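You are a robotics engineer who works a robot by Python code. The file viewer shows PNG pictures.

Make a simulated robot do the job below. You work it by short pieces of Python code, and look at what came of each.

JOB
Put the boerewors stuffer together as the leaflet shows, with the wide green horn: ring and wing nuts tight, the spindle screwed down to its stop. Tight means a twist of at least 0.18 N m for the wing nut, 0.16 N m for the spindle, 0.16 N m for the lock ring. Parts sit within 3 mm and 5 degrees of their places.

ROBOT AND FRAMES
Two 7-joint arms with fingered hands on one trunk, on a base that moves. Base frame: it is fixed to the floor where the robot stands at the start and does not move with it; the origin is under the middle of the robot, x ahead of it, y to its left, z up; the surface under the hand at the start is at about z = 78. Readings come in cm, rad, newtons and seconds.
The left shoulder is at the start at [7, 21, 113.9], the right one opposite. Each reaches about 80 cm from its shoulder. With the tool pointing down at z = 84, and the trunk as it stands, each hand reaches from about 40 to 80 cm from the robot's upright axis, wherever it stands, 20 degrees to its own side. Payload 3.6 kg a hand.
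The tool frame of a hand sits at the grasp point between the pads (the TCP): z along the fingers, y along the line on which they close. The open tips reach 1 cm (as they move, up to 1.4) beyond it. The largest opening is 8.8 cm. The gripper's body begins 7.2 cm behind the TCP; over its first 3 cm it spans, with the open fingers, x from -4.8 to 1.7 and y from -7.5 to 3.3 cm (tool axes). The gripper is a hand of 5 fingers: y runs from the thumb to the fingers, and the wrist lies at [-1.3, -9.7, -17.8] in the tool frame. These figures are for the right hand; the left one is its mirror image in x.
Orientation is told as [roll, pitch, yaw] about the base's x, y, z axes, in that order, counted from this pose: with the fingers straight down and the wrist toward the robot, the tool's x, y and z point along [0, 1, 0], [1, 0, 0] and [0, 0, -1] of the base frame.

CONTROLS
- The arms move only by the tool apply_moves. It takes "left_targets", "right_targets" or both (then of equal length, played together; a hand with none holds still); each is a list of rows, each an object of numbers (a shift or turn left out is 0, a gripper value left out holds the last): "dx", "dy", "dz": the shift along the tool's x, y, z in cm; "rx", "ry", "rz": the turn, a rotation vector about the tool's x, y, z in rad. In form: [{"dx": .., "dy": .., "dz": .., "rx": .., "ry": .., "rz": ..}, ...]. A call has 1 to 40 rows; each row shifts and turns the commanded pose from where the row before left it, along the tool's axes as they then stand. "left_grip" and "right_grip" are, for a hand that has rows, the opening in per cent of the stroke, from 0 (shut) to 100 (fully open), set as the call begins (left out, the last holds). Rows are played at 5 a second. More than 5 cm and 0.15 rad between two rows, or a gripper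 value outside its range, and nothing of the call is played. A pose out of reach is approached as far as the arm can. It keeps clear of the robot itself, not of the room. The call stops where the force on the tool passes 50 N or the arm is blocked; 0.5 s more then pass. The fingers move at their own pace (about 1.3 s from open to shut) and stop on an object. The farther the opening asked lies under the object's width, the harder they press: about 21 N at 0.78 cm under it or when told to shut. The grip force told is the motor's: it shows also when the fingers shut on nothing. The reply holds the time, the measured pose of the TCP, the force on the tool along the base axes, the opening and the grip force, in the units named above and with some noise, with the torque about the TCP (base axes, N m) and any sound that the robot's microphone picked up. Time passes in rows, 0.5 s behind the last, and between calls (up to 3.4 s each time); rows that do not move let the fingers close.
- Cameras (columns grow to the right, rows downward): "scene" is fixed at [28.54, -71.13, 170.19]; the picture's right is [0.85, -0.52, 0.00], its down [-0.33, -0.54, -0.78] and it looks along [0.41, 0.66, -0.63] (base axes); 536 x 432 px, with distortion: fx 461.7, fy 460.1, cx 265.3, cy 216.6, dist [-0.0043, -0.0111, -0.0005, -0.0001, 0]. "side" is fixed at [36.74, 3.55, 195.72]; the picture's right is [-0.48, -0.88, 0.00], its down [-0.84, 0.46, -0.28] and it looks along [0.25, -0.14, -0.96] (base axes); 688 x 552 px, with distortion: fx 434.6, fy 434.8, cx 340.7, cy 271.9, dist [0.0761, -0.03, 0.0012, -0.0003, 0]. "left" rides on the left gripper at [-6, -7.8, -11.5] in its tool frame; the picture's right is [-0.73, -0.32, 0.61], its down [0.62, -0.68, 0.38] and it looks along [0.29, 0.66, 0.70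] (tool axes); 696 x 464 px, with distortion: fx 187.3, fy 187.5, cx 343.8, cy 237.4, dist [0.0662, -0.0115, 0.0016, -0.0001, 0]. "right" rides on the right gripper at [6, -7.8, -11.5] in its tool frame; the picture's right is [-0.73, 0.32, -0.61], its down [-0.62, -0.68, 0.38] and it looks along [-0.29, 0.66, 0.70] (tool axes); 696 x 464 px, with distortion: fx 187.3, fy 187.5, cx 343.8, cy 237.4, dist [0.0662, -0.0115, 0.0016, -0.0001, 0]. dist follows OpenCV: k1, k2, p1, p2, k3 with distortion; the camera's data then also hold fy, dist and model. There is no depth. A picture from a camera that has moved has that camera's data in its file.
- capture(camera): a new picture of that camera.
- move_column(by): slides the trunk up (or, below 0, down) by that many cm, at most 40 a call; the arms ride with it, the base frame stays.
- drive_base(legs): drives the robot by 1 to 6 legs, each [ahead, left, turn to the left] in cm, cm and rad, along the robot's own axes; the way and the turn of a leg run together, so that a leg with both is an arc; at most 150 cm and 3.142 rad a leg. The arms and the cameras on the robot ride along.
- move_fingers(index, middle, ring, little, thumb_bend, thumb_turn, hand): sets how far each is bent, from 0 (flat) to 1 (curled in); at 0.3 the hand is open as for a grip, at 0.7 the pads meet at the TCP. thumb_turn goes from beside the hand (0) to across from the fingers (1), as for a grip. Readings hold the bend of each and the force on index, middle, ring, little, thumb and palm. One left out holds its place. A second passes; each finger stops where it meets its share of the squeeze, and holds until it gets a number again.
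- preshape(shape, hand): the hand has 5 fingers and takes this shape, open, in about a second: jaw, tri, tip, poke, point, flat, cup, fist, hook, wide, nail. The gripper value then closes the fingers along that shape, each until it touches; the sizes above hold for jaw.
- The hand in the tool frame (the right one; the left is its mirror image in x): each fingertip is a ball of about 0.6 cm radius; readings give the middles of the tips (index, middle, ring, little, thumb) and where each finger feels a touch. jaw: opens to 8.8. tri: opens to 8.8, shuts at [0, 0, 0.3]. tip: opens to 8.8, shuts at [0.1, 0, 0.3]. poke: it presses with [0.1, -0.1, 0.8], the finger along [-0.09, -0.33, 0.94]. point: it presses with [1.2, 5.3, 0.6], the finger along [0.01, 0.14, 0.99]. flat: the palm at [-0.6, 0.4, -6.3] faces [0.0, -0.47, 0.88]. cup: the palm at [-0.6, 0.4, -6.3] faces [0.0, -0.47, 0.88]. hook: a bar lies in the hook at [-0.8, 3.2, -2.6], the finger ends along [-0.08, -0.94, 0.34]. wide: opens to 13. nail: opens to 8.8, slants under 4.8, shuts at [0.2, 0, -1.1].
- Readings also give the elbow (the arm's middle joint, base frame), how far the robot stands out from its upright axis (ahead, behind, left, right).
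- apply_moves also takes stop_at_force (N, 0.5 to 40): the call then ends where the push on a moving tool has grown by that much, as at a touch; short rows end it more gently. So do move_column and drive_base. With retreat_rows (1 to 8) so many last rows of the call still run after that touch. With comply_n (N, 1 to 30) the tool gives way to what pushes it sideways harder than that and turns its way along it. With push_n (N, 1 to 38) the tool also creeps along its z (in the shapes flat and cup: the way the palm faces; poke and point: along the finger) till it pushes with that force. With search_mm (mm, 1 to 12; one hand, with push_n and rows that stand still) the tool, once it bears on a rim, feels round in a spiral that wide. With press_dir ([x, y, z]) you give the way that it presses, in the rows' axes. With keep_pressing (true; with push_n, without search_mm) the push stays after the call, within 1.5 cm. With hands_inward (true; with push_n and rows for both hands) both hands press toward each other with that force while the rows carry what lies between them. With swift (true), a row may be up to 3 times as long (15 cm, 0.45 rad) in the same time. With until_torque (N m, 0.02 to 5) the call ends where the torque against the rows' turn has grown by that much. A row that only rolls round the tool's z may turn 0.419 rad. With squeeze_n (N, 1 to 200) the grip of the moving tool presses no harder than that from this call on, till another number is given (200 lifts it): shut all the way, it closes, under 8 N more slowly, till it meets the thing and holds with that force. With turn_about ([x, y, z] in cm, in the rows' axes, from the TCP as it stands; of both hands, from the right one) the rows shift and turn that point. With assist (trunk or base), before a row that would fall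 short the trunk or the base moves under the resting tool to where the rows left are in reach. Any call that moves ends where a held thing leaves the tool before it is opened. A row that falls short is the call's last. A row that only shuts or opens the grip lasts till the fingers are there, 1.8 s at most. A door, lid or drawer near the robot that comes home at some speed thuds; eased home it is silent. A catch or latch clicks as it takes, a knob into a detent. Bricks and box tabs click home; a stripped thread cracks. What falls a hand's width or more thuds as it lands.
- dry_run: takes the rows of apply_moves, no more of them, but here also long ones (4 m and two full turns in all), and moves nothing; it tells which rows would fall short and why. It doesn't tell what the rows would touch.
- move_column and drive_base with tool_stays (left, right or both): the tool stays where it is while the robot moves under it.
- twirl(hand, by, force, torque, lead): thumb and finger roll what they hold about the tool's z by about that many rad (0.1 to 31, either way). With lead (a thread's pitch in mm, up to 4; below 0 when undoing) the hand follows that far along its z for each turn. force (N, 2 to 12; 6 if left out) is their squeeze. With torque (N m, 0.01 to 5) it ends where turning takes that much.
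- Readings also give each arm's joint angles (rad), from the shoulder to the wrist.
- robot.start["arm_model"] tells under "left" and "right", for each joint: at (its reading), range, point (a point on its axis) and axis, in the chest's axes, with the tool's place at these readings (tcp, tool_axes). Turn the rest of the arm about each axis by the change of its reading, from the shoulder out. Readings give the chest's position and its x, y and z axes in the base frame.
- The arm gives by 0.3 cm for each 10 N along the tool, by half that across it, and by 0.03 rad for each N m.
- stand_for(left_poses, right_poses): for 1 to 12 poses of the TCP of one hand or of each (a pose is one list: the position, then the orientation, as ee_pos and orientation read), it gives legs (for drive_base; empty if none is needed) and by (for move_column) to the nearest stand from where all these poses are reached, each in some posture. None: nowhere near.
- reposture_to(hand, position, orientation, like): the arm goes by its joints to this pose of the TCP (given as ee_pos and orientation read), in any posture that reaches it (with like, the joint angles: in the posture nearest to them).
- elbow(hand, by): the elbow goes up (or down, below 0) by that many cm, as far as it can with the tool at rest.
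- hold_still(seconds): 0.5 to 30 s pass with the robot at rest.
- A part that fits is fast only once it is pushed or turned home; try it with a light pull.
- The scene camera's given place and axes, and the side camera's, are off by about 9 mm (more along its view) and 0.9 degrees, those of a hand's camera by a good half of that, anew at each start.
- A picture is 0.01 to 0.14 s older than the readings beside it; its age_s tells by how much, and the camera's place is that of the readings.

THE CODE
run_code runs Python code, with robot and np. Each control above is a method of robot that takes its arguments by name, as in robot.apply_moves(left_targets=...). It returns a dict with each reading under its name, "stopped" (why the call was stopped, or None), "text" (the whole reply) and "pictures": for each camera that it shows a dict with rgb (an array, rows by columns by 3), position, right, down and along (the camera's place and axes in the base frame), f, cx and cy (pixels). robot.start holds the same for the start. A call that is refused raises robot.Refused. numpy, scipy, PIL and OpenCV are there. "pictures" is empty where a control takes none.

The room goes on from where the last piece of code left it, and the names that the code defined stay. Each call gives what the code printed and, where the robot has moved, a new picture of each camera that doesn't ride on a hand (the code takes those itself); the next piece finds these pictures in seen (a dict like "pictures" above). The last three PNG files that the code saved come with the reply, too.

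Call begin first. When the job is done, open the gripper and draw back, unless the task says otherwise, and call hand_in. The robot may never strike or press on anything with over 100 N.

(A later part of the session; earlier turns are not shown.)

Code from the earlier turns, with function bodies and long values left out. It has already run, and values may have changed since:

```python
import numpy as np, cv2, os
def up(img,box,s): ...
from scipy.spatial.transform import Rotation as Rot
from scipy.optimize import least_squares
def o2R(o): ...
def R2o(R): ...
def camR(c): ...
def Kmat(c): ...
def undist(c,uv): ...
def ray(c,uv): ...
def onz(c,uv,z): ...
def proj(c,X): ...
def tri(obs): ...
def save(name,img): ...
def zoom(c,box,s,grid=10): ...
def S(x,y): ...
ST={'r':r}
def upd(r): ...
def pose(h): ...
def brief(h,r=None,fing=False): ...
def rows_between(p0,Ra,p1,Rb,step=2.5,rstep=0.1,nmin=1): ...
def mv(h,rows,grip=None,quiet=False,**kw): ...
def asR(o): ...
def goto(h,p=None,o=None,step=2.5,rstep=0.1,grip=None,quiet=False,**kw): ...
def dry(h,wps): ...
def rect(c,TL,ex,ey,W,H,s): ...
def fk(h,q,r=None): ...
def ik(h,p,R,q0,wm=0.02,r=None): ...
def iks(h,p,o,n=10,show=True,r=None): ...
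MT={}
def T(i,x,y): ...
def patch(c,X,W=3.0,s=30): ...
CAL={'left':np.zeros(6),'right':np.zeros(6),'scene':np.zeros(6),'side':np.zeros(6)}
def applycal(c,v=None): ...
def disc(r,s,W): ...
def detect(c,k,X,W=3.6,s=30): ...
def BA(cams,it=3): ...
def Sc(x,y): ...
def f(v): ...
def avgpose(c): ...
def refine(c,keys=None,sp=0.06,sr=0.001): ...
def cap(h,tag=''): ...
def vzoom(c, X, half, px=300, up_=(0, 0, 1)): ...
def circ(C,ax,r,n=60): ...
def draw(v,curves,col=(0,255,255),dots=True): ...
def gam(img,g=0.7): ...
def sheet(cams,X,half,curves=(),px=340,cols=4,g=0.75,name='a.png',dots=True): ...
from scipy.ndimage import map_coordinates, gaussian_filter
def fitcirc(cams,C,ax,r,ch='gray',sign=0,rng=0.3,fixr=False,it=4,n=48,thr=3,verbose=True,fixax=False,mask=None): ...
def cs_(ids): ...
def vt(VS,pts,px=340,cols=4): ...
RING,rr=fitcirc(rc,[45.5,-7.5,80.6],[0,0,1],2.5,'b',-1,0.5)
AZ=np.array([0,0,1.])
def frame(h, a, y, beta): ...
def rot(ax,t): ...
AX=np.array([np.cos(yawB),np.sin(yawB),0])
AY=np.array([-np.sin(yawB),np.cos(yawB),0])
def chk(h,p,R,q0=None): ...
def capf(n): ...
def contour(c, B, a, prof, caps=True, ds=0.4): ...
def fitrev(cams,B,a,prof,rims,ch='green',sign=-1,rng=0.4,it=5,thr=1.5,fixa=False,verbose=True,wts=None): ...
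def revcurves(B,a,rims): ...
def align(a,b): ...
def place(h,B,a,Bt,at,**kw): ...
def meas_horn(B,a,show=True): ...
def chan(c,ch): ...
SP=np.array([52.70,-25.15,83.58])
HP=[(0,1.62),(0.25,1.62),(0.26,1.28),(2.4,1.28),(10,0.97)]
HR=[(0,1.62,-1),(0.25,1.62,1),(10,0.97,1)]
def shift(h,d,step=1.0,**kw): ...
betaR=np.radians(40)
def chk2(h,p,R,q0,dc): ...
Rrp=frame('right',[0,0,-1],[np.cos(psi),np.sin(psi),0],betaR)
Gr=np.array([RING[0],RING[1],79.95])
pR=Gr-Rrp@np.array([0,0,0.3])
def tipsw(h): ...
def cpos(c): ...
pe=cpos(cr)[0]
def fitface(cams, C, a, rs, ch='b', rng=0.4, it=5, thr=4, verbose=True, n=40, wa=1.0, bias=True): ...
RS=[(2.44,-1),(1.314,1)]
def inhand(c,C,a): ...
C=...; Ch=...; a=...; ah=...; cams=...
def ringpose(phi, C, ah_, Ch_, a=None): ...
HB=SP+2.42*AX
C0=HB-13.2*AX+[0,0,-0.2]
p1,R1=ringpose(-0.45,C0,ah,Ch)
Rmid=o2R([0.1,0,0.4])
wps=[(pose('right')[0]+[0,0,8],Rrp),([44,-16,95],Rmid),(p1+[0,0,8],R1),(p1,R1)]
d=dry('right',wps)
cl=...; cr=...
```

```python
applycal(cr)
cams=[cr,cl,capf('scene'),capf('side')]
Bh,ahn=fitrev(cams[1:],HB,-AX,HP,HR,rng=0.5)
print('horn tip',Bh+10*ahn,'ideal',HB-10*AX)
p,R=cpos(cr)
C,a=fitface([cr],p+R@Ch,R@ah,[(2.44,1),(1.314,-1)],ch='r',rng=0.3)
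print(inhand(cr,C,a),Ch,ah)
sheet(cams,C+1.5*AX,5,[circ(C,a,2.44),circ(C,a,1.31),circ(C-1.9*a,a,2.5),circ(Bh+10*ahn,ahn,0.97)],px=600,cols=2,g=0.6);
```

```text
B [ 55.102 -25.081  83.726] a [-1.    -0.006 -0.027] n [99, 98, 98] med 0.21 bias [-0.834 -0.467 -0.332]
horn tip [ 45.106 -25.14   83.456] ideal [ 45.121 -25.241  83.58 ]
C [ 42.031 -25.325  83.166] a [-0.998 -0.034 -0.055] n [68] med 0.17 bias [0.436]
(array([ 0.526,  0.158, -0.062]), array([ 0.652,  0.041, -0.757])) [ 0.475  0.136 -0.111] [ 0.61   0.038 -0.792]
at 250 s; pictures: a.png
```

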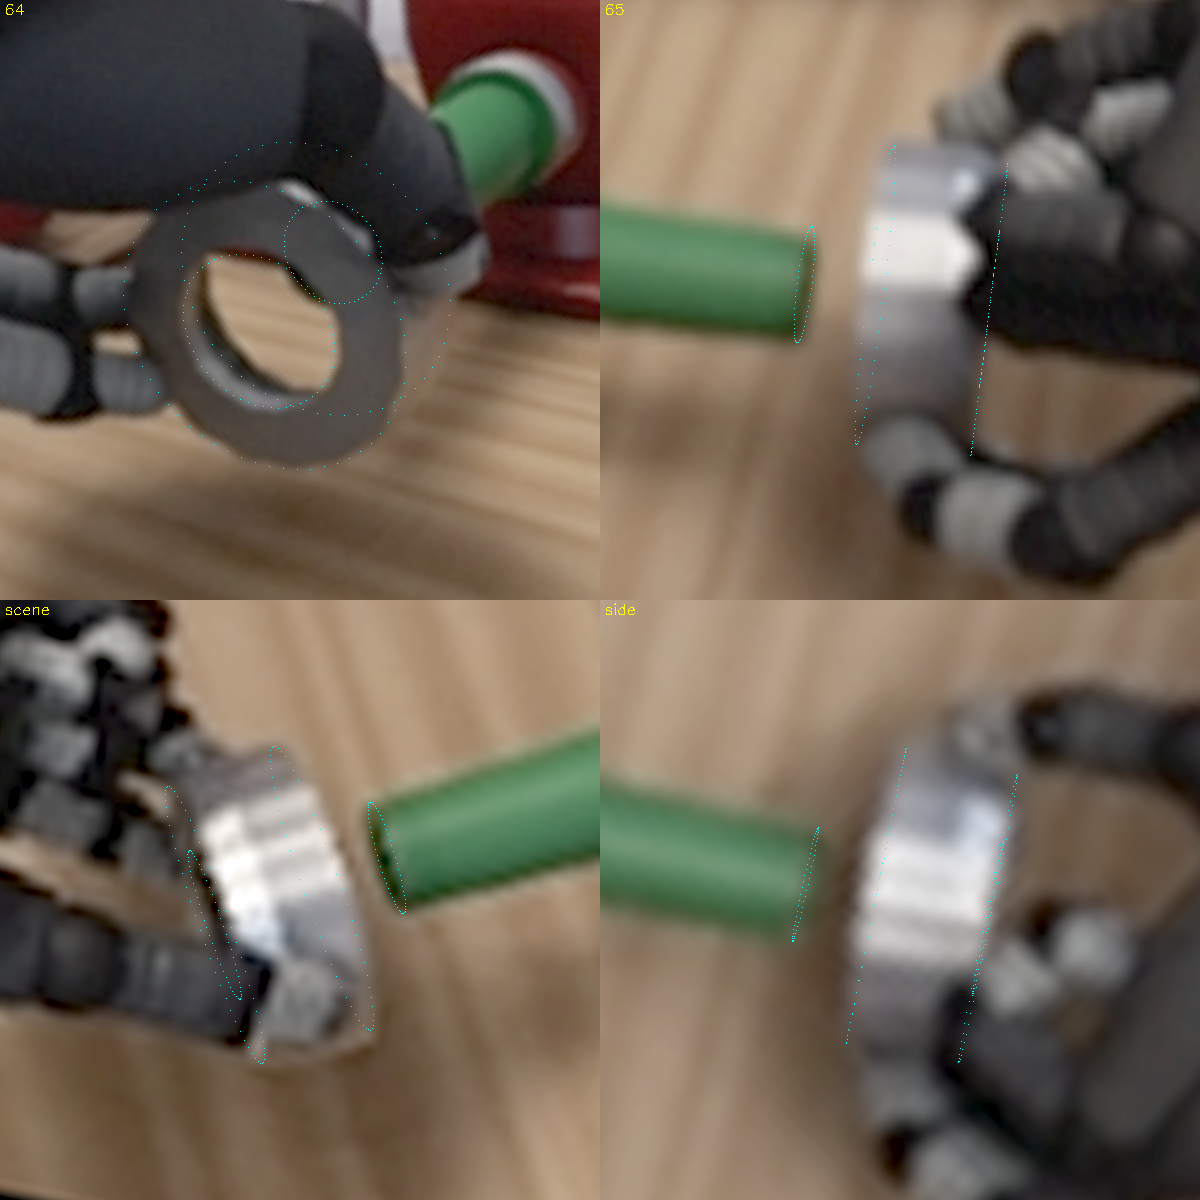

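```python
HT_=np.array([45.11,-25.2,83.32]);hd=(HB-HT_)/np.linalg.norm(HB-HT_)
def meas_ring(Cg,ag,show=True,half=5):
    cr=cap('right','r');cl=cap('left','r');refine(cl)
    cams=[cr,cl,capf('scene'),capf('side')]
    C,a=fitface([cr],Cg,ag,[(2.44,0),(1.314,0)],ch='gray',rng=0.25,thr=3)
    print('in hand',*inhand(cr,C,a))
    if show: sheet(cams,C+1.0*AX,half,[circ(C,a,2.44),circ(C,a,1.31),circ(C-2.0*a,a,2.5)],px=550,cols=2,g=0.6)
    return C,a,cams
place('right',C,a,HT_-2.6*hd,-AX,step=0.5,rstep=0.02)
r=shift('right',3.4*hd,step=0.3,stop_at_force=2)
C,a,cams=meas_ring(HT_+0.8*hd,-AX)
print('target',HT_+0.8*hd)
Bh,ahn=fitrev(cams[1:],HB,-AX,HP,HR[:2],rng=0.5)
```

```text
t251.7 right p[42.81, -25.03, 83.7] o[-0.844, 0.449, 1.625] F[0.0, 0.2, -0.7] T[0.0, 0.01, -0.01] w4.35 g9.4 ff[4.9, 4.9, 0.1, 0.1, 9.2, 0.1] stop=None | right joints allow a turn about the tool's z of: [1.745, -1.92]
t254.6 right p[46.27, -24.93, 83.75] o[-0.842, 0.447, 1.625] F[-0.6, 0.4, -1.2] T[0.03, 0.01, 0.0] w4.35 g9.5 ff[5.2, 5.4, 0.0, 0.1, 9.5, 0.0] stop=None | right joints allow a turn about the tool's z of: [1.92, -2.094]
C [ 45.559 -25.194  83.692] a [-0.999 -0.029 -0.013] n [63] med 0.38 bias [0.]
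in hand [ 0.541 -0.123 -0.418] [ 0.666  0.029 -0.746]
target [ 45.91  -25.194  83.341]
B [ 55.063 -25.096  83.681] a [-1.    -0.001 -0.021] n [66, 65, 62] med 0.26 bias [-0.618 -0.306 -0.354]
at 256 s; pictures: scene, side, a.png
```

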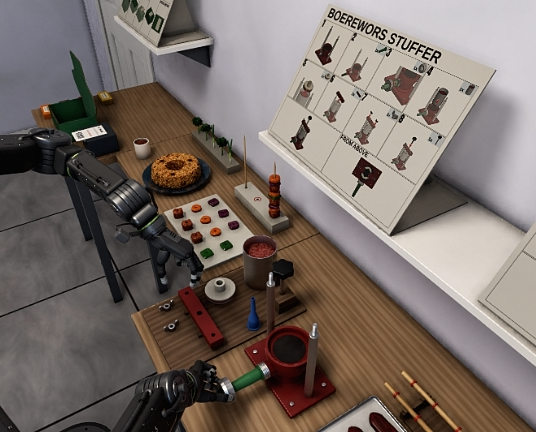

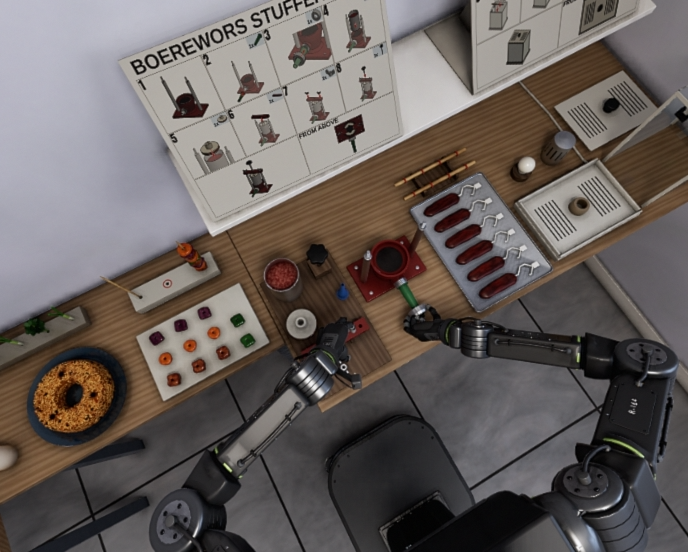

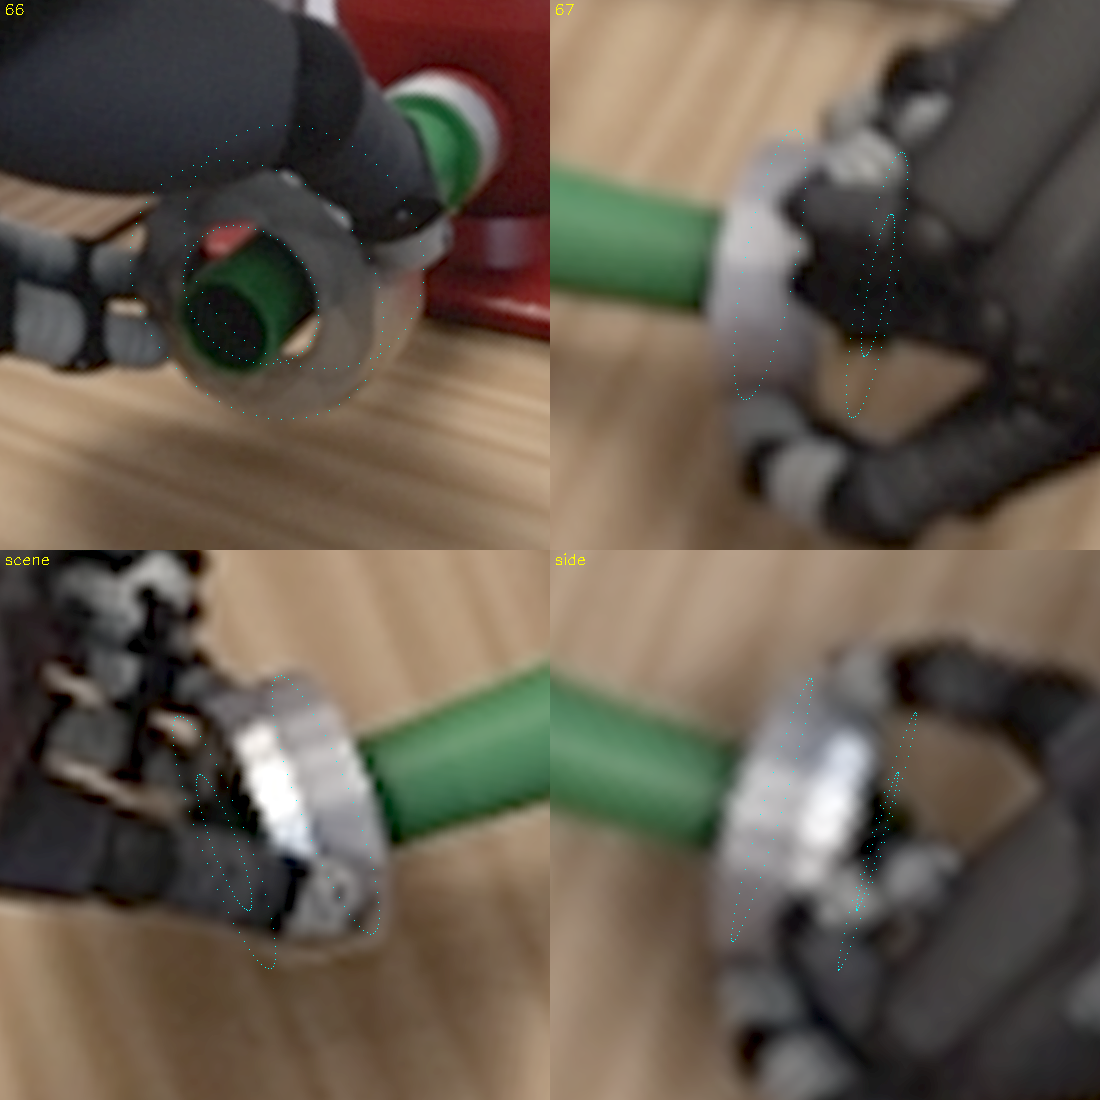

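```python
Ch=np.array([0.526,0.158,-0.062]);ah=np.array([0.652,0.041,-0.757]);ah/=np.linalg.norm(ah)
p,R=cpos(cams[0]);Cn=p+R@Ch;print(Cn,R@ah)
Ct=HB-2.7*AX+[0,0,-0.05]
r=shift('right',Ct-Cn,step=0.35,stop_at_force=2.5)
cr=cap('right','r');cl=cap('left','r');refine(cl);p,R=cpos(cr);C=p+R@Ch;a=R@ah;print(C,a,Ct);brief('right',fing=True)
cams=[cr,cl,capf('scene'),capf('side')]
sheet(cams,C+1.0*AX,5,[circ(C,a,2.44),circ(C,a,1.31),circ(C-2.0*a,a,2.5),circ(HB+1.4*AX,AX,1.75)],px=550,cols=2,g=0.6);
```

```text
[ 45.826 -25.023  83.367] [-1.    -0.01  -0.002]
t259.9 right p[53.02, -25.09, 83.95] o[-0.84, 0.447, 1.625] F[-0.4, 0.4, -0.8] T[-0.03, 0.03, 0.01] w4.35 g10.1 ff[5.1, 5.8, 0.0, 0.1, 8.9, 0.0] stop=None | right joints allow a turn about the tool's z of: [1.92, -2.269]
[ 52.587 -25.185  83.556] [-1.    -0.01  -0.002] [ 52.42  -25.153  83.53 ]
t260.9 right p[53.02, -25.09, 83.97] o[-0.842, 0.447, 1.625] F[-0.4, 0.76, -1.78] T[0.0, 0.03, 0.0] w4.35 g10.2 ff[5.2, 5.9, 0.1, 0.1, 8.8, 0.0] stop=None
   tips[[0.71, 2.92, 0.34], [-0.73, 3.06, 0.43], [-2.16, -0.33, -5.45], [-3.14, -0.49, -5.99], [0.01, -2.73, 0.13]] bend[0.49, 0.48, 1.0, 1.0, 0.5, 1.0] q[0.681, 1.0, -1.276, 1.719, 0.698, -0.478, -1.094] elbow[19.58, -45.09, 112.22]
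at 261 s; pictures: scene, side, a.png
```

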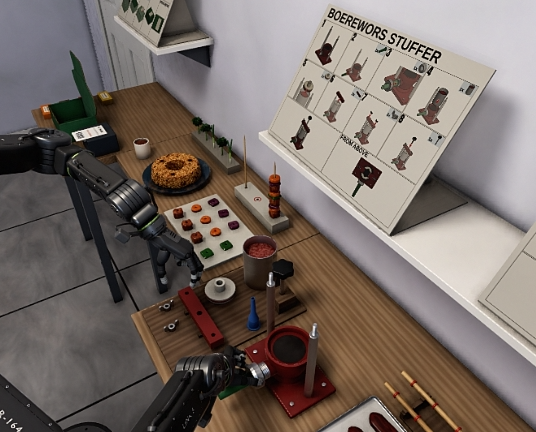

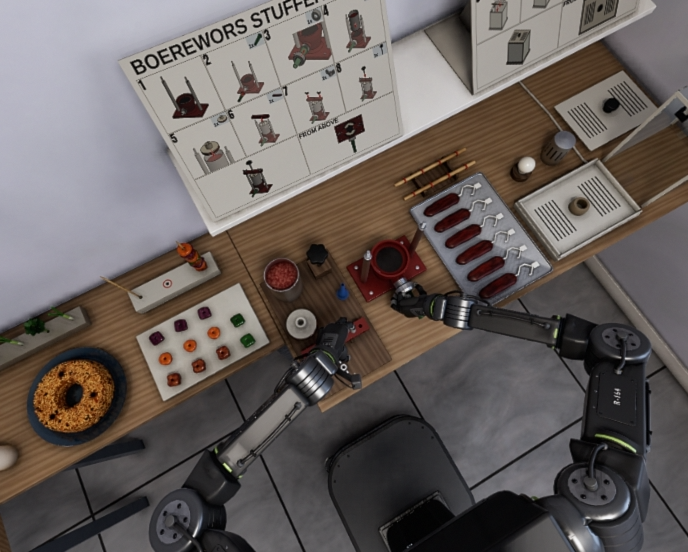

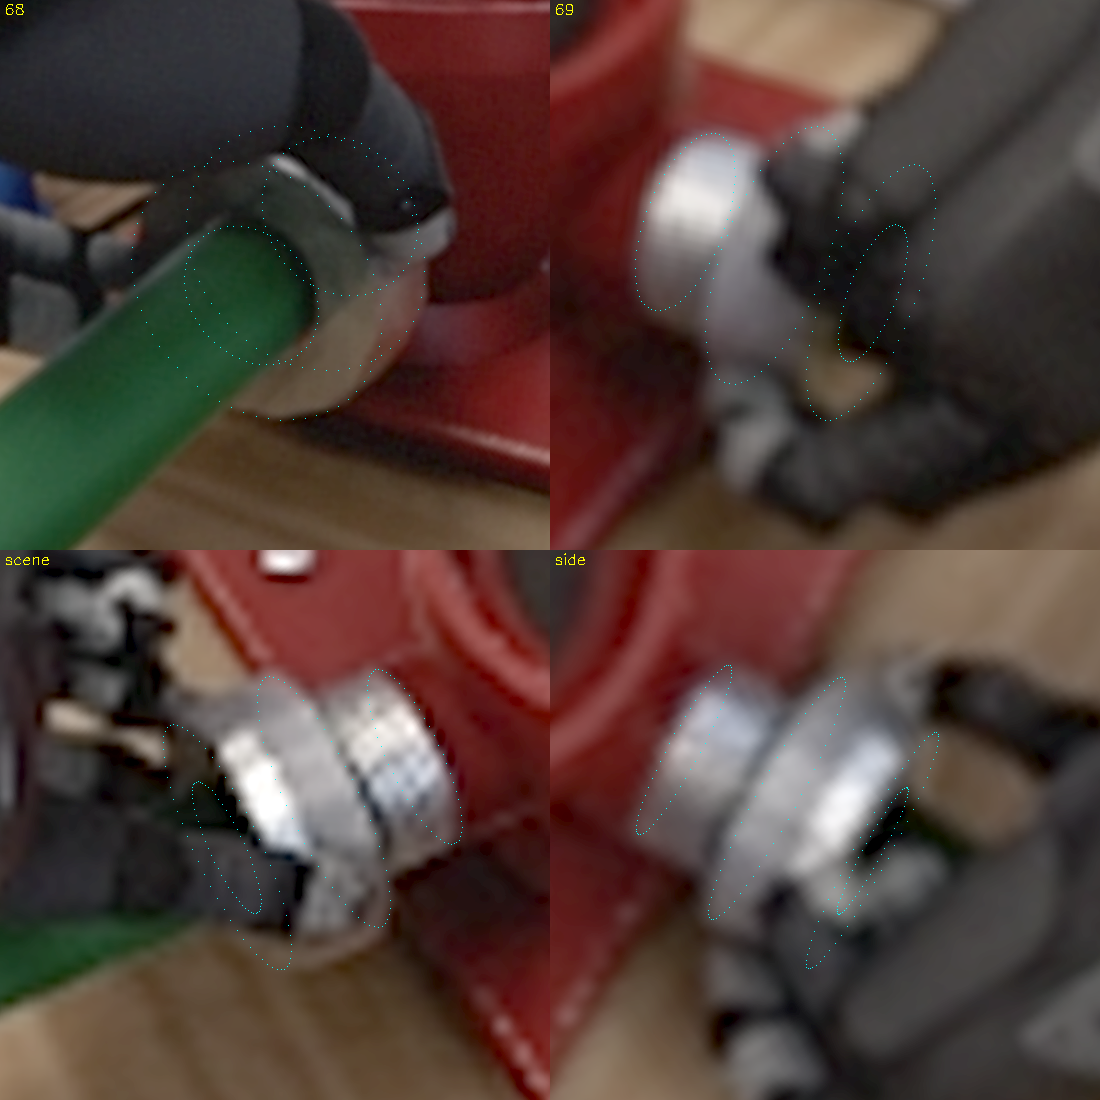

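```python
shift('right',[0,0.02,-0.06]);upd(robot.hold_still(seconds=1));brief('right')
r=shift('right',1.4*AX,step=0.1,stop_at_force=4)
cr=cap('right','r');cl=cap('left','r');refine(cl);p,R=cpos(cr);C=p+R@Ch;a=R@ah;print(C,a);brief('right',fing=True)
cams=[cr,cl,capf('scene'),capf('side')]
sheet(cams,C+1.0*AX,5,[circ(C,a,2.44),circ(C,a,1.31),circ(C-2.0*a,a,2.5),circ(HB+1.4*AX,AX,1.75)],px=550,cols=2,g=0.6);
```

```text
t261.2 right p[53.02, -25.09, 83.97] o[-0.842, 0.447, 1.625] F[-1.1, 1.3, -1.5] T[0.04, 0.01, 0.02] w4.35 g10.1 ff[5.2, 5.9, 0.0, 0.0, 8.8, 0.0] stop=None | right joints allow a turn about the tool's z of: [1.92, -2.269]
t262.2 right p[53.02, -25.08, 83.98] o[-0.842, 0.447, 1.625] F[-0.39, 1.19, -1.73] T[0.02, -0.01, 0.04] w4.35 g10.5 ff[5.1, 5.6, 0.0, 0.1, 8.5, 0.0] stop=None
t265.4 right p[53.91, -25.06, 83.99] o[-0.842, 0.449, 1.625] F[-1.4, 2.1, -1.8] T[0.02, -0.02, 0.0] w4.39 g10.4 ff[5.5, 6.1, 0.0, 0.1, 8.6, 0.0] stop=stopped in row 13 (right hand): the force on the tool changed by as much as was asked; the commanded pose now lies on the row's line, as far along as the tool got | right joints allow a turn about the tool's z of: [2.094, -2.269] / stopped in row 13 (right hand): the force on the tool changed by as much as was asked; the commanded pose now lies on the row's line, as far along as the tool got
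[ 53.5   -25.139  83.518] [-1.    -0.011 -0.003]
t266.4 right p[53.91, -25.1, 83.95] o[-0.843, 0.444, 1.626] F[-2.24, 2.51, 0.06] T[0.02, -0.02, 0.0] w4.39 g9.8 ff[5.7, 6.9, 0.0, 0.1, 9.3, 0.1] stop=None
   tips[[0.72, 3.0, 0.29], [-0.8, 2.97, 0.28], [-2.16, -0.33, -5.45], [-3.14, -0.49, -5.99], [0.01, -2.73, 0.13]] bend[0.48, 0.48, 1.0, 1.0, 0.5, 1.0] q[0.73, 0.979, -1.321, 1.676, 0.731, -0.459, -1.108] elbow[20.53, -44.92, 112.53]
at 266 s; pictures: scene, side, a.png
```

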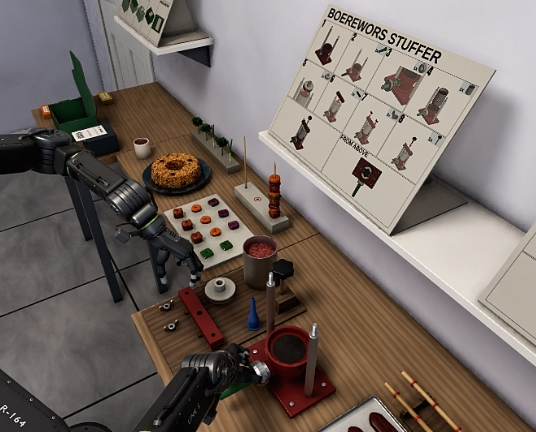

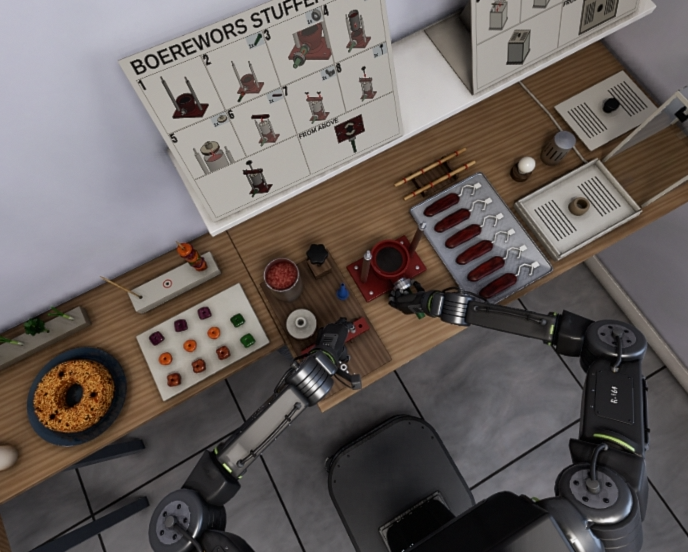

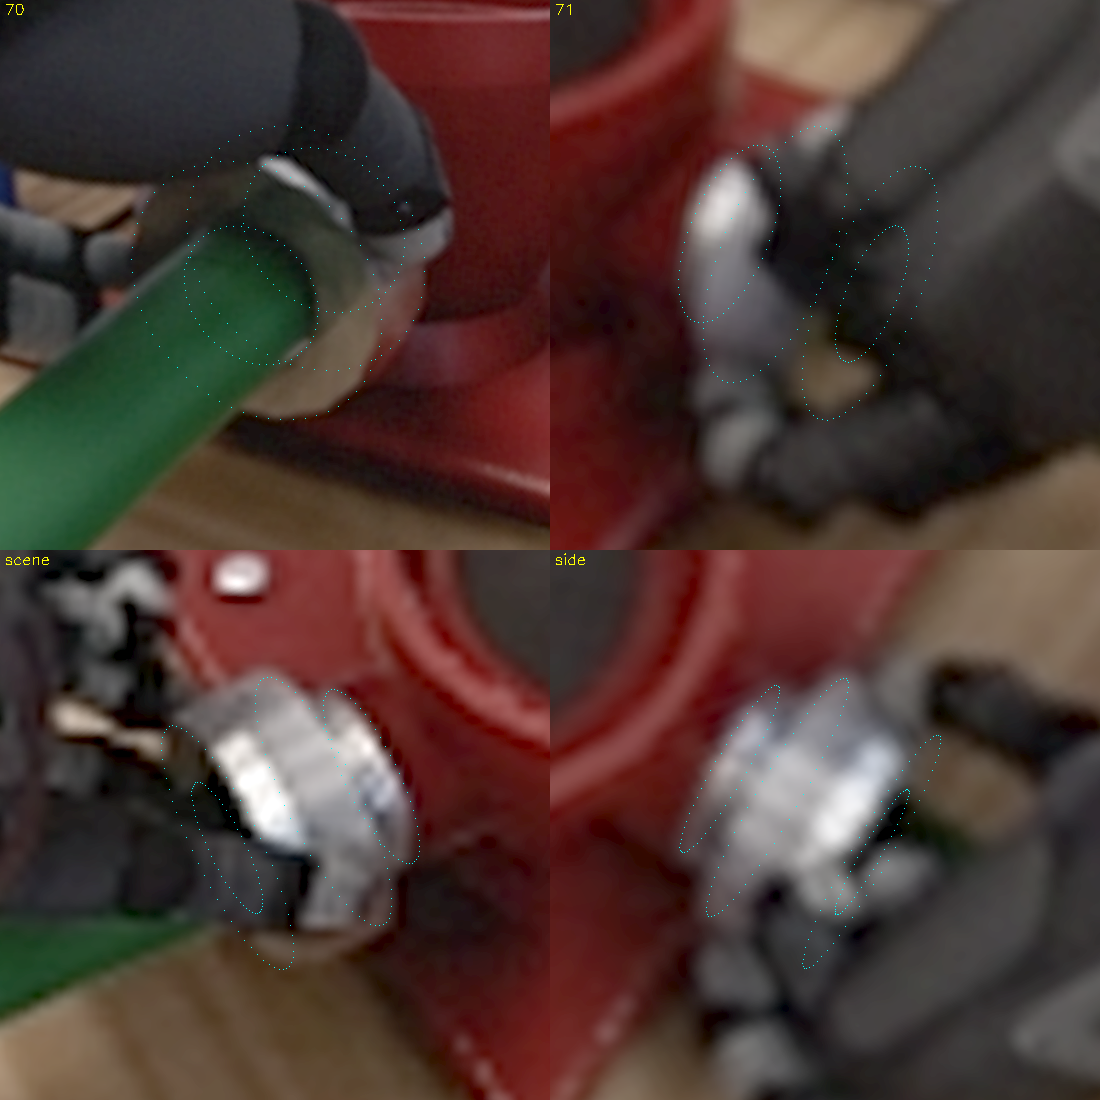

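```python
def turn(h,axis,point,ang,n=None,rs=0.08,adv=0.0,**kw):
    p,R=pose(h);u=R.T@np.array(axis,float);u/=np.linalg.norm(u);pt=R.T@(np.array(point,float)-p)
    n=n or int(np.ceil(abs(ang)/rs));v=u*ang/n;d=u*adv/n
    rows=[dict(dx=float(d[0]),dy=float(d[1]),dz=float(d[2]),rx=float(v[0]),ry=float(v[1]),rz=float(v[2])) for i in range(n)]
    if 'push_n' in kw: kw['press_dir']=[float(x) for x in u]
    return mv(h,rows,turn_about=[float(x) for x in pt],**kw)
def phi_of(h='right'):
    y=pose(h)[1][:,1];return np.arctan2(y[2],y@AY)
def rstat(tag=''):
    r=upd(robot.hold_still(seconds=0.6));p,R=pose('right');C=p+R@Ch
    print(tag,'phi %.3f'%phi_of(),'C',C.round(2),'F',r['right_mean force'],'T',r['right_wrist_torque'],'ff',r['right_finger forces'],'w',r['right_grip_width'])
shift('right',[0,0.12,0],quiet=True);rstat()
p,R=pose('right')
turn('right',AX,p+R@Ch,0.8,rs=0.06,push_n=4,until_torque=0.15);rstat()
cl=cap('left','r');cr=cap('right','r');p,R=cpos(cr);C=p+R@Ch;a=R@ah;print(C,a)
cams=[cr,cl,capf('scene'),capf('side')]
sheet(cams,C+1.0*AX,6,[circ(C,a,2.44),circ(C,a,1.31),circ(C-2.0*a,a,2.5),circ(HB+1.4*AX,AX,1.75)],px=500,cols=2,g=0.6);
```

```text
phi -0.447 C [ 53.5  -25.12  83.57] F [-1.42, 1.72, -0.97] T [0.01, 0.0, 0.04] ff [5.5, 6.3, 0.1, 0.1, 9.1, 0.0] w 4.39
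t270.7 right p[54.06, -25.36, 84.02] o[-0.877, -0.358, 1.624] F[-2.9, 1.2, 0.6] T[-0.03, 0.0, 0.07] w4.37 g9.9 ff[5.9, 5.7, 0.0, 0.0, 9.4, 0.1] stop=None | right joints allow a turn about the tool's z of: [2.269, -4.189]
 phi 0.358 C [ 53.67 -25.1   83.73] F [-4.26, 0.65, 0.81] T [-0.04, 0.03, 0.04] ff [5.8, 5.5, 0.0, 0.0, 9.6, 0.0] w 4.37
[ 53.683 -25.144  83.656] [-1.    -0.01  -0.002]
at 272 s; pictures: scene, side, a.png
```

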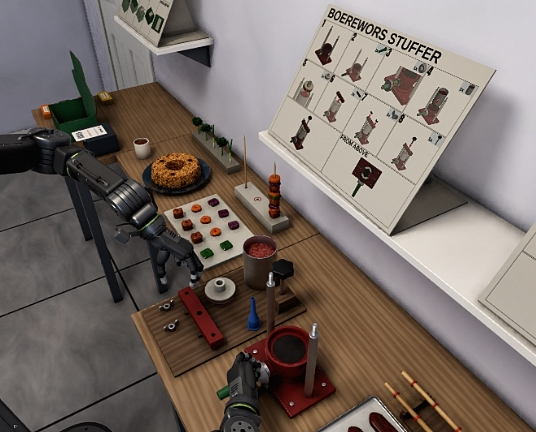

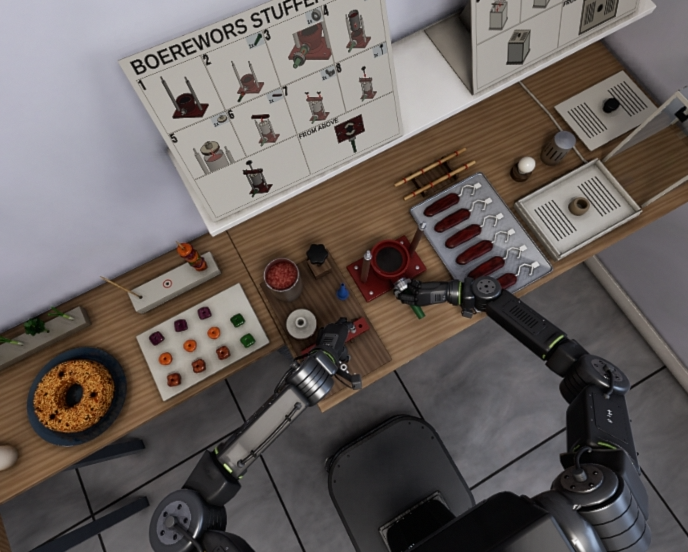

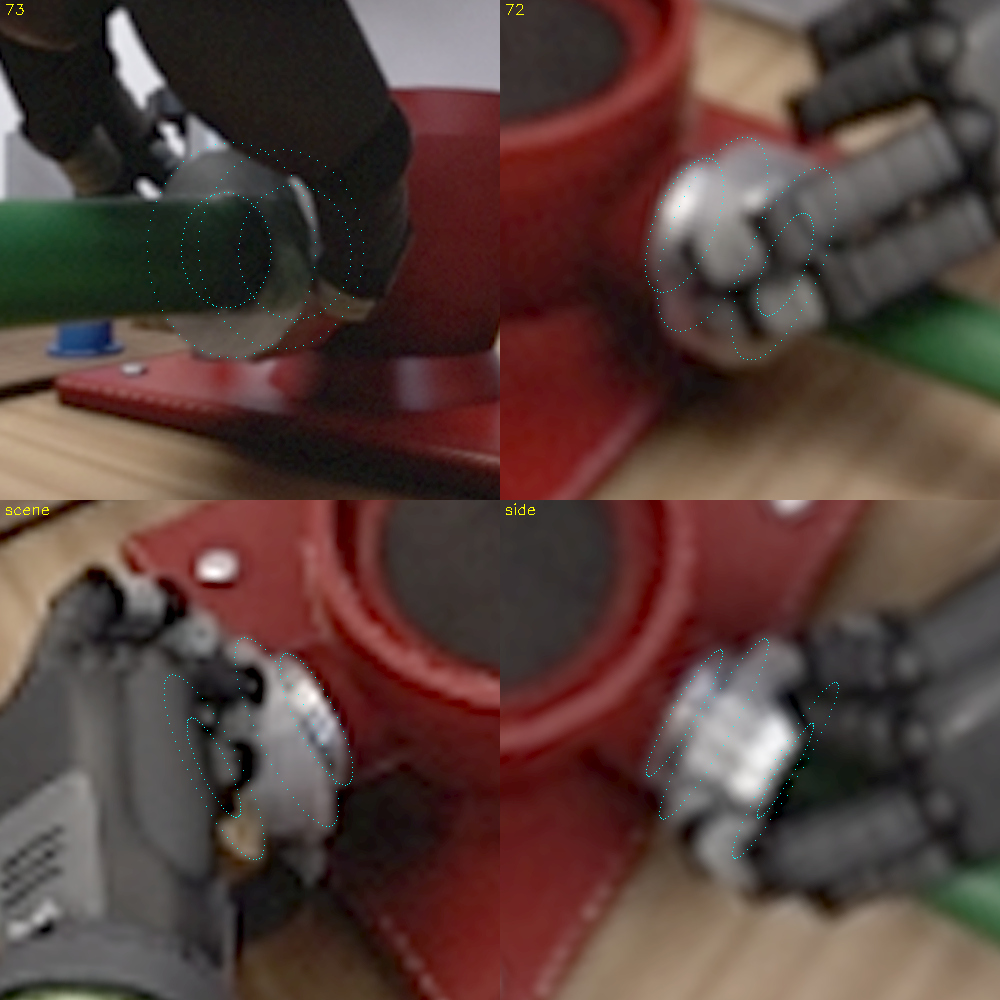

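```python
turn('right',AX,pose('right')[0]+pose('right')[1]@Ch,0.1,rs=0.05,push_n=4,until_torque=0.15);rstat()
r=shift('right',-0.5*AX,step=0.08,stop_at_force=7);rstat()
```

```text
t273.1 right p[54.1, -25.38, 83.99] o[-0.878, -0.452, 1.626] F[-4.1, 0.4, -0.1] T[-0.03, -0.02, 0.05] w4.33 g9.7 ff[5.8, 5.0, 0.0, 0.0, 9.5, 0.0] stop=None | right joints allow a turn about the tool's z of: [2.443, -4.538]
 phi 0.452 C [ 53.7  -25.1   83.73] F [-4.55, -0.02, -0.13] T [-0.03, -0.03, 0.03] ff [5.8, 5.2, 0.0, 0.0, 9.6, 0.1] w 4.33
t275.4 right p[53.97, -25.41, 83.77] o[-0.876, -0.452, 1.626] F[3.6, 0.5, 1.6] T[0.05, 0.03, -0.01] w4.31 g10.1 ff[4.5, 5.7, 0.1, 0.0, 9.1, 0.0] stop=None | right joints allow a turn about the tool's z of: [2.443, -4.538]
 phi 0.452 C [ 53.53 -25.13  83.52] F [4.56, -0.09, 1.39] T [-0.02, -0.02, -0.02] ff [5.1, 5.6, 0.0, 0.1, 9.2, 0.0] w 4.31
at 276 s; pictures: scene, side
```

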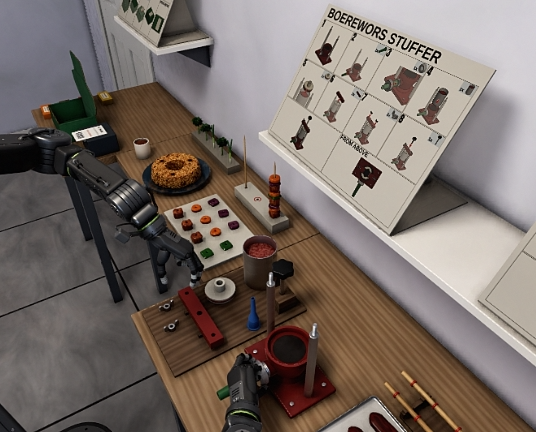

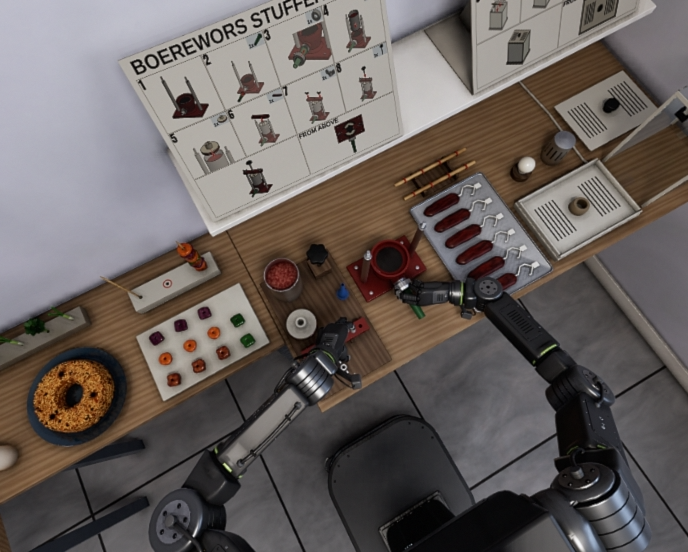

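```python
shift('right',0.2*AX,step=0.1,quiet=True);rstat()
AXP=np.array([55.12,-25.12,83.60])  # point on the thread axis
gx=53.62+0.85
def ringgrip(phi,gx):
    R=rot(AX,phi)@frame('right',AX,AY,betaR);G=AXP+(gx-AXP[0])*AX
    return G-R@np.array([0,0,0.3]),R
def gcen():
    p,R=pose('right');return p+R@np.array([0,0,0.3])
def stroke(gx,p0=-0.7,p1=0.45,tq=0.2,sq=12,rs=0.08,push=2):
    mv('right',[{},{}],grip=66,quiet=True)
    p,R=ringgrip(p0,gx);r=goto('right',p,R,rstep=0.13,quiet=True)
    if r['stopped']: brief('right');return 'blocked'
    if np.linalg.norm(pose('right')[0]-p)>0.15: goto('right',p,R,quiet=True)
    mv('right',[{},{},{}],grip=0,squeeze_n=sq,quiet=True)
    r0=ST['r'];g0=gcen()
    r=turn('right',AX,AXP,p1-p0,rs=rs,push_n=push,until_torque=tq,quiet=True);st=r['stopped'];T1=r['right_wrist_torque']
    r=upd(robot.hold_still(seconds=0.5))
    print('g0',g0.round(2),'F0',r0.get('right_mean force'),'| g1',gcen().round(2),'phi %.2f'%phi_of(),'F',r['right_mean force'],'T',T1,r['right_wrist_torque'],'ff',r['right_finger forces'],'w',r['right_grip_width'],st,[l for l in r['text'].split('\n') if 'sound' in l or 'heard' in l])
    return st
for i in range(3):
    st=stroke(gx)
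    if st: break
    gx+=0.05
cl=cap('left','r');cr=cap('right','r');C=AXP+(53.62-AXP[0])*AX;a=-AX
cams=[cr,cl,capf('scene'),capf('side')]
sheet(cams,C+1.0*AX,6,[circ(C,a,2.44),circ(C-2.0*a,a,2.5),circ(HB+1.4*AX,AX,1.75)],px=500,cols=2,g=0.6);
```

```text
phi 0.450 C [ 53.58 -25.14  83.53] F [1.09, -0.17, 1.82] T [-0.01, -0.01, -0.04] ff [5.5, 5.6, 0.0, 0.0, 9.3, 0.0] w 4.31
g0 [ 54.43 -25.11  83.61] F0 [-0.06, 0.56, 0.11] | g1 [ 54.67 -25.18  83.79] phi 0.46 F [-1.03, -2.19, -1.11] T [-0.03, 0.05, -0.01] [-0.05, -0.02, 0.03] ff [4.9, 4.9, 0.1, 0.0, 11.6, 0.0] w 4.26 None []
g0 [ 54.56 -25.21  83.67] F0 [-0.09, 0.48, -0.13] | g1 [ 54.68 -25.28  83.64] phi 0.45 F [-1.37, -1.12, 0.99] T [-0.02, 0.02, 0.04] [-0.01, 0.01, 0.03] ff [5.6, 5.9, 0.0, 0.0, 11.9, 0.0] w 4.4 None []
g0 [ 54.62 -25.13  83.47] F0 [-0.34, 0.61, -0.01] | g1 [ 54.51 -24.94  83.68] phi 0.45 F [-1.01, 0.02, 0.09] T [0.01, -0.05, 0.07] [-0.04, -0.01, 0.08] ff [5.8, 5.7, 0.0, 0.0, 12.0, 0.1] w 4.29 None []
at 309 s; pictures: scene, side, a.png
```

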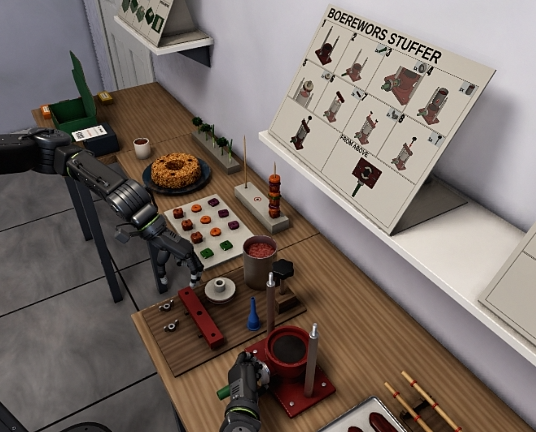

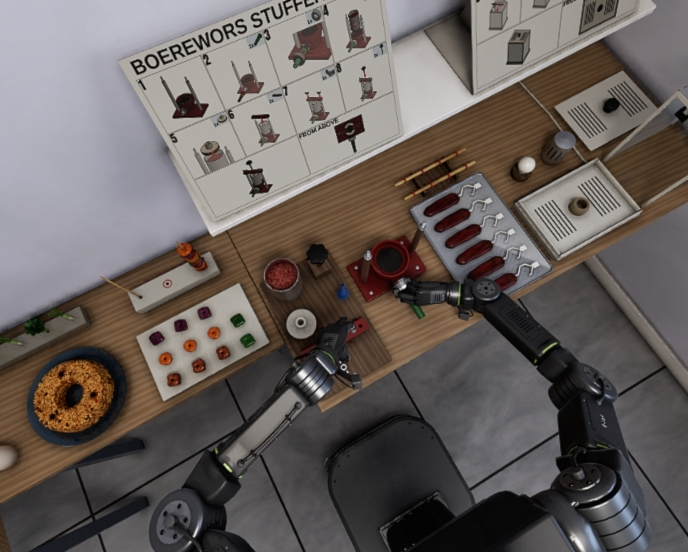

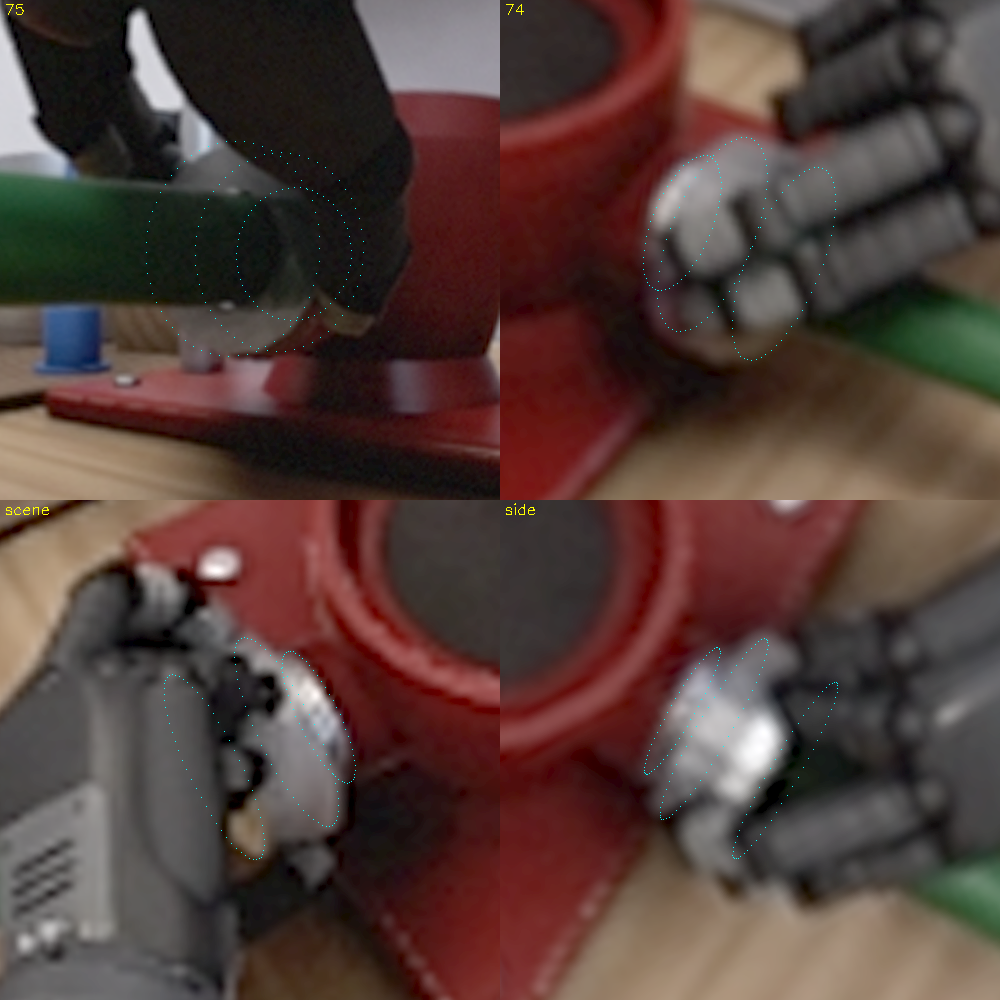

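```python
gx=54.72
for i in range(6):
    st=stroke(gx,rs=0.07)
    if st: break
    gx+=0.065
cl=cap('left','r');cr=cap('right','r');C=AXP+(54.2-AXP[0])*AX;a=-AX
cams=[cr,cl,capf('scene'),capf('side')]
sheet(cams,C+1.0*AX,6,[circ(C,a,2.44),circ(C-2.0*a,a,2.5),circ(HB+1.4*AX,AX,1.75)],px=500,cols=2,g=0.6);
```

```text
g0 [ 54.79 -25.2   83.47] F0 [-0.07, 0.38, -0.33] | g1 [ 54.95 -24.95  83.38] phi 0.45 F [-2.68, 1.6, -0.76] T [-0.04, 0.0, -0.03] [-0.03, -0.02, -0.03] ff [5.7, 6.6, 0.1, 0.1, 11.4, 0.0] w 4.39 None []
g0 [ 54.96 -25.28  83.67] F0 [0.23, -0.04, -0.18] | g1 [ 55.12 -25.1   83.43] phi 0.45 F [-1.09, -1.3, -0.28] T [-0.06, 0.04, 0.02] [-0.03, 0.01, 0.01] ff [4.4, 5.3, 0.0, 0.1, 11.5, 0.1] w 4.51 None []
g0 [ 54.7  -25.07  83.59] F0 [-0.11, 0.66, -0.17] | g1 [ 54.76 -25.15  83.71] phi 0.45 F [-1.15, -0.92, -1.11] T [-0.06, -0.05, 0.01] [0.0, 0.0, 0.04] ff [5.3, 5.8, 0.0, 0.0, 11.1, 0.0] w 4.38 None []
g0 [ 54.8  -25.15  83.54] F0 [0.09, 0.6, -0.08] | g1 [ 54.98 -25.22  83.5 ] phi 0.45 F [-1.28, -1.75, -0.21] T [-0.02, -0.05, 0.07] [-0.04, -0.01, 0.04] ff [5.7, 5.1, 0.0, 0.0, 12.3, 0.0] w 4.39 None []
g0 [ 55.08 -25.06  83.59] F0 [0.01, 0.39, -0.16] | g1 [ 55.12 -25.31  83.59] phi 0.45 F [-1.23, 0.56, 0.3] T [-0.03, 0.03, -0.07] [-0.02, -0.01, -0.07] ff [6.0, 5.7, 0.1, 0.0, 11.6, 0.0] w 4.39 None []
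g0 [ 55.19 -25.07  83.46] F0 [0.17, 0.3, -0.08] | g1 [ 55.17 -25.03  83.68] phi 0.45 F [-0.97, -1.21, -1.74] T [-0.01, -0.02, 0.0] [-0.08, 0.0, 0.04] ff [5.3, 5.5, 0.0, 0.1, 12.4, 0.0] w 4.36 None []
at 374 s; pictures: scene, side, a.png
```

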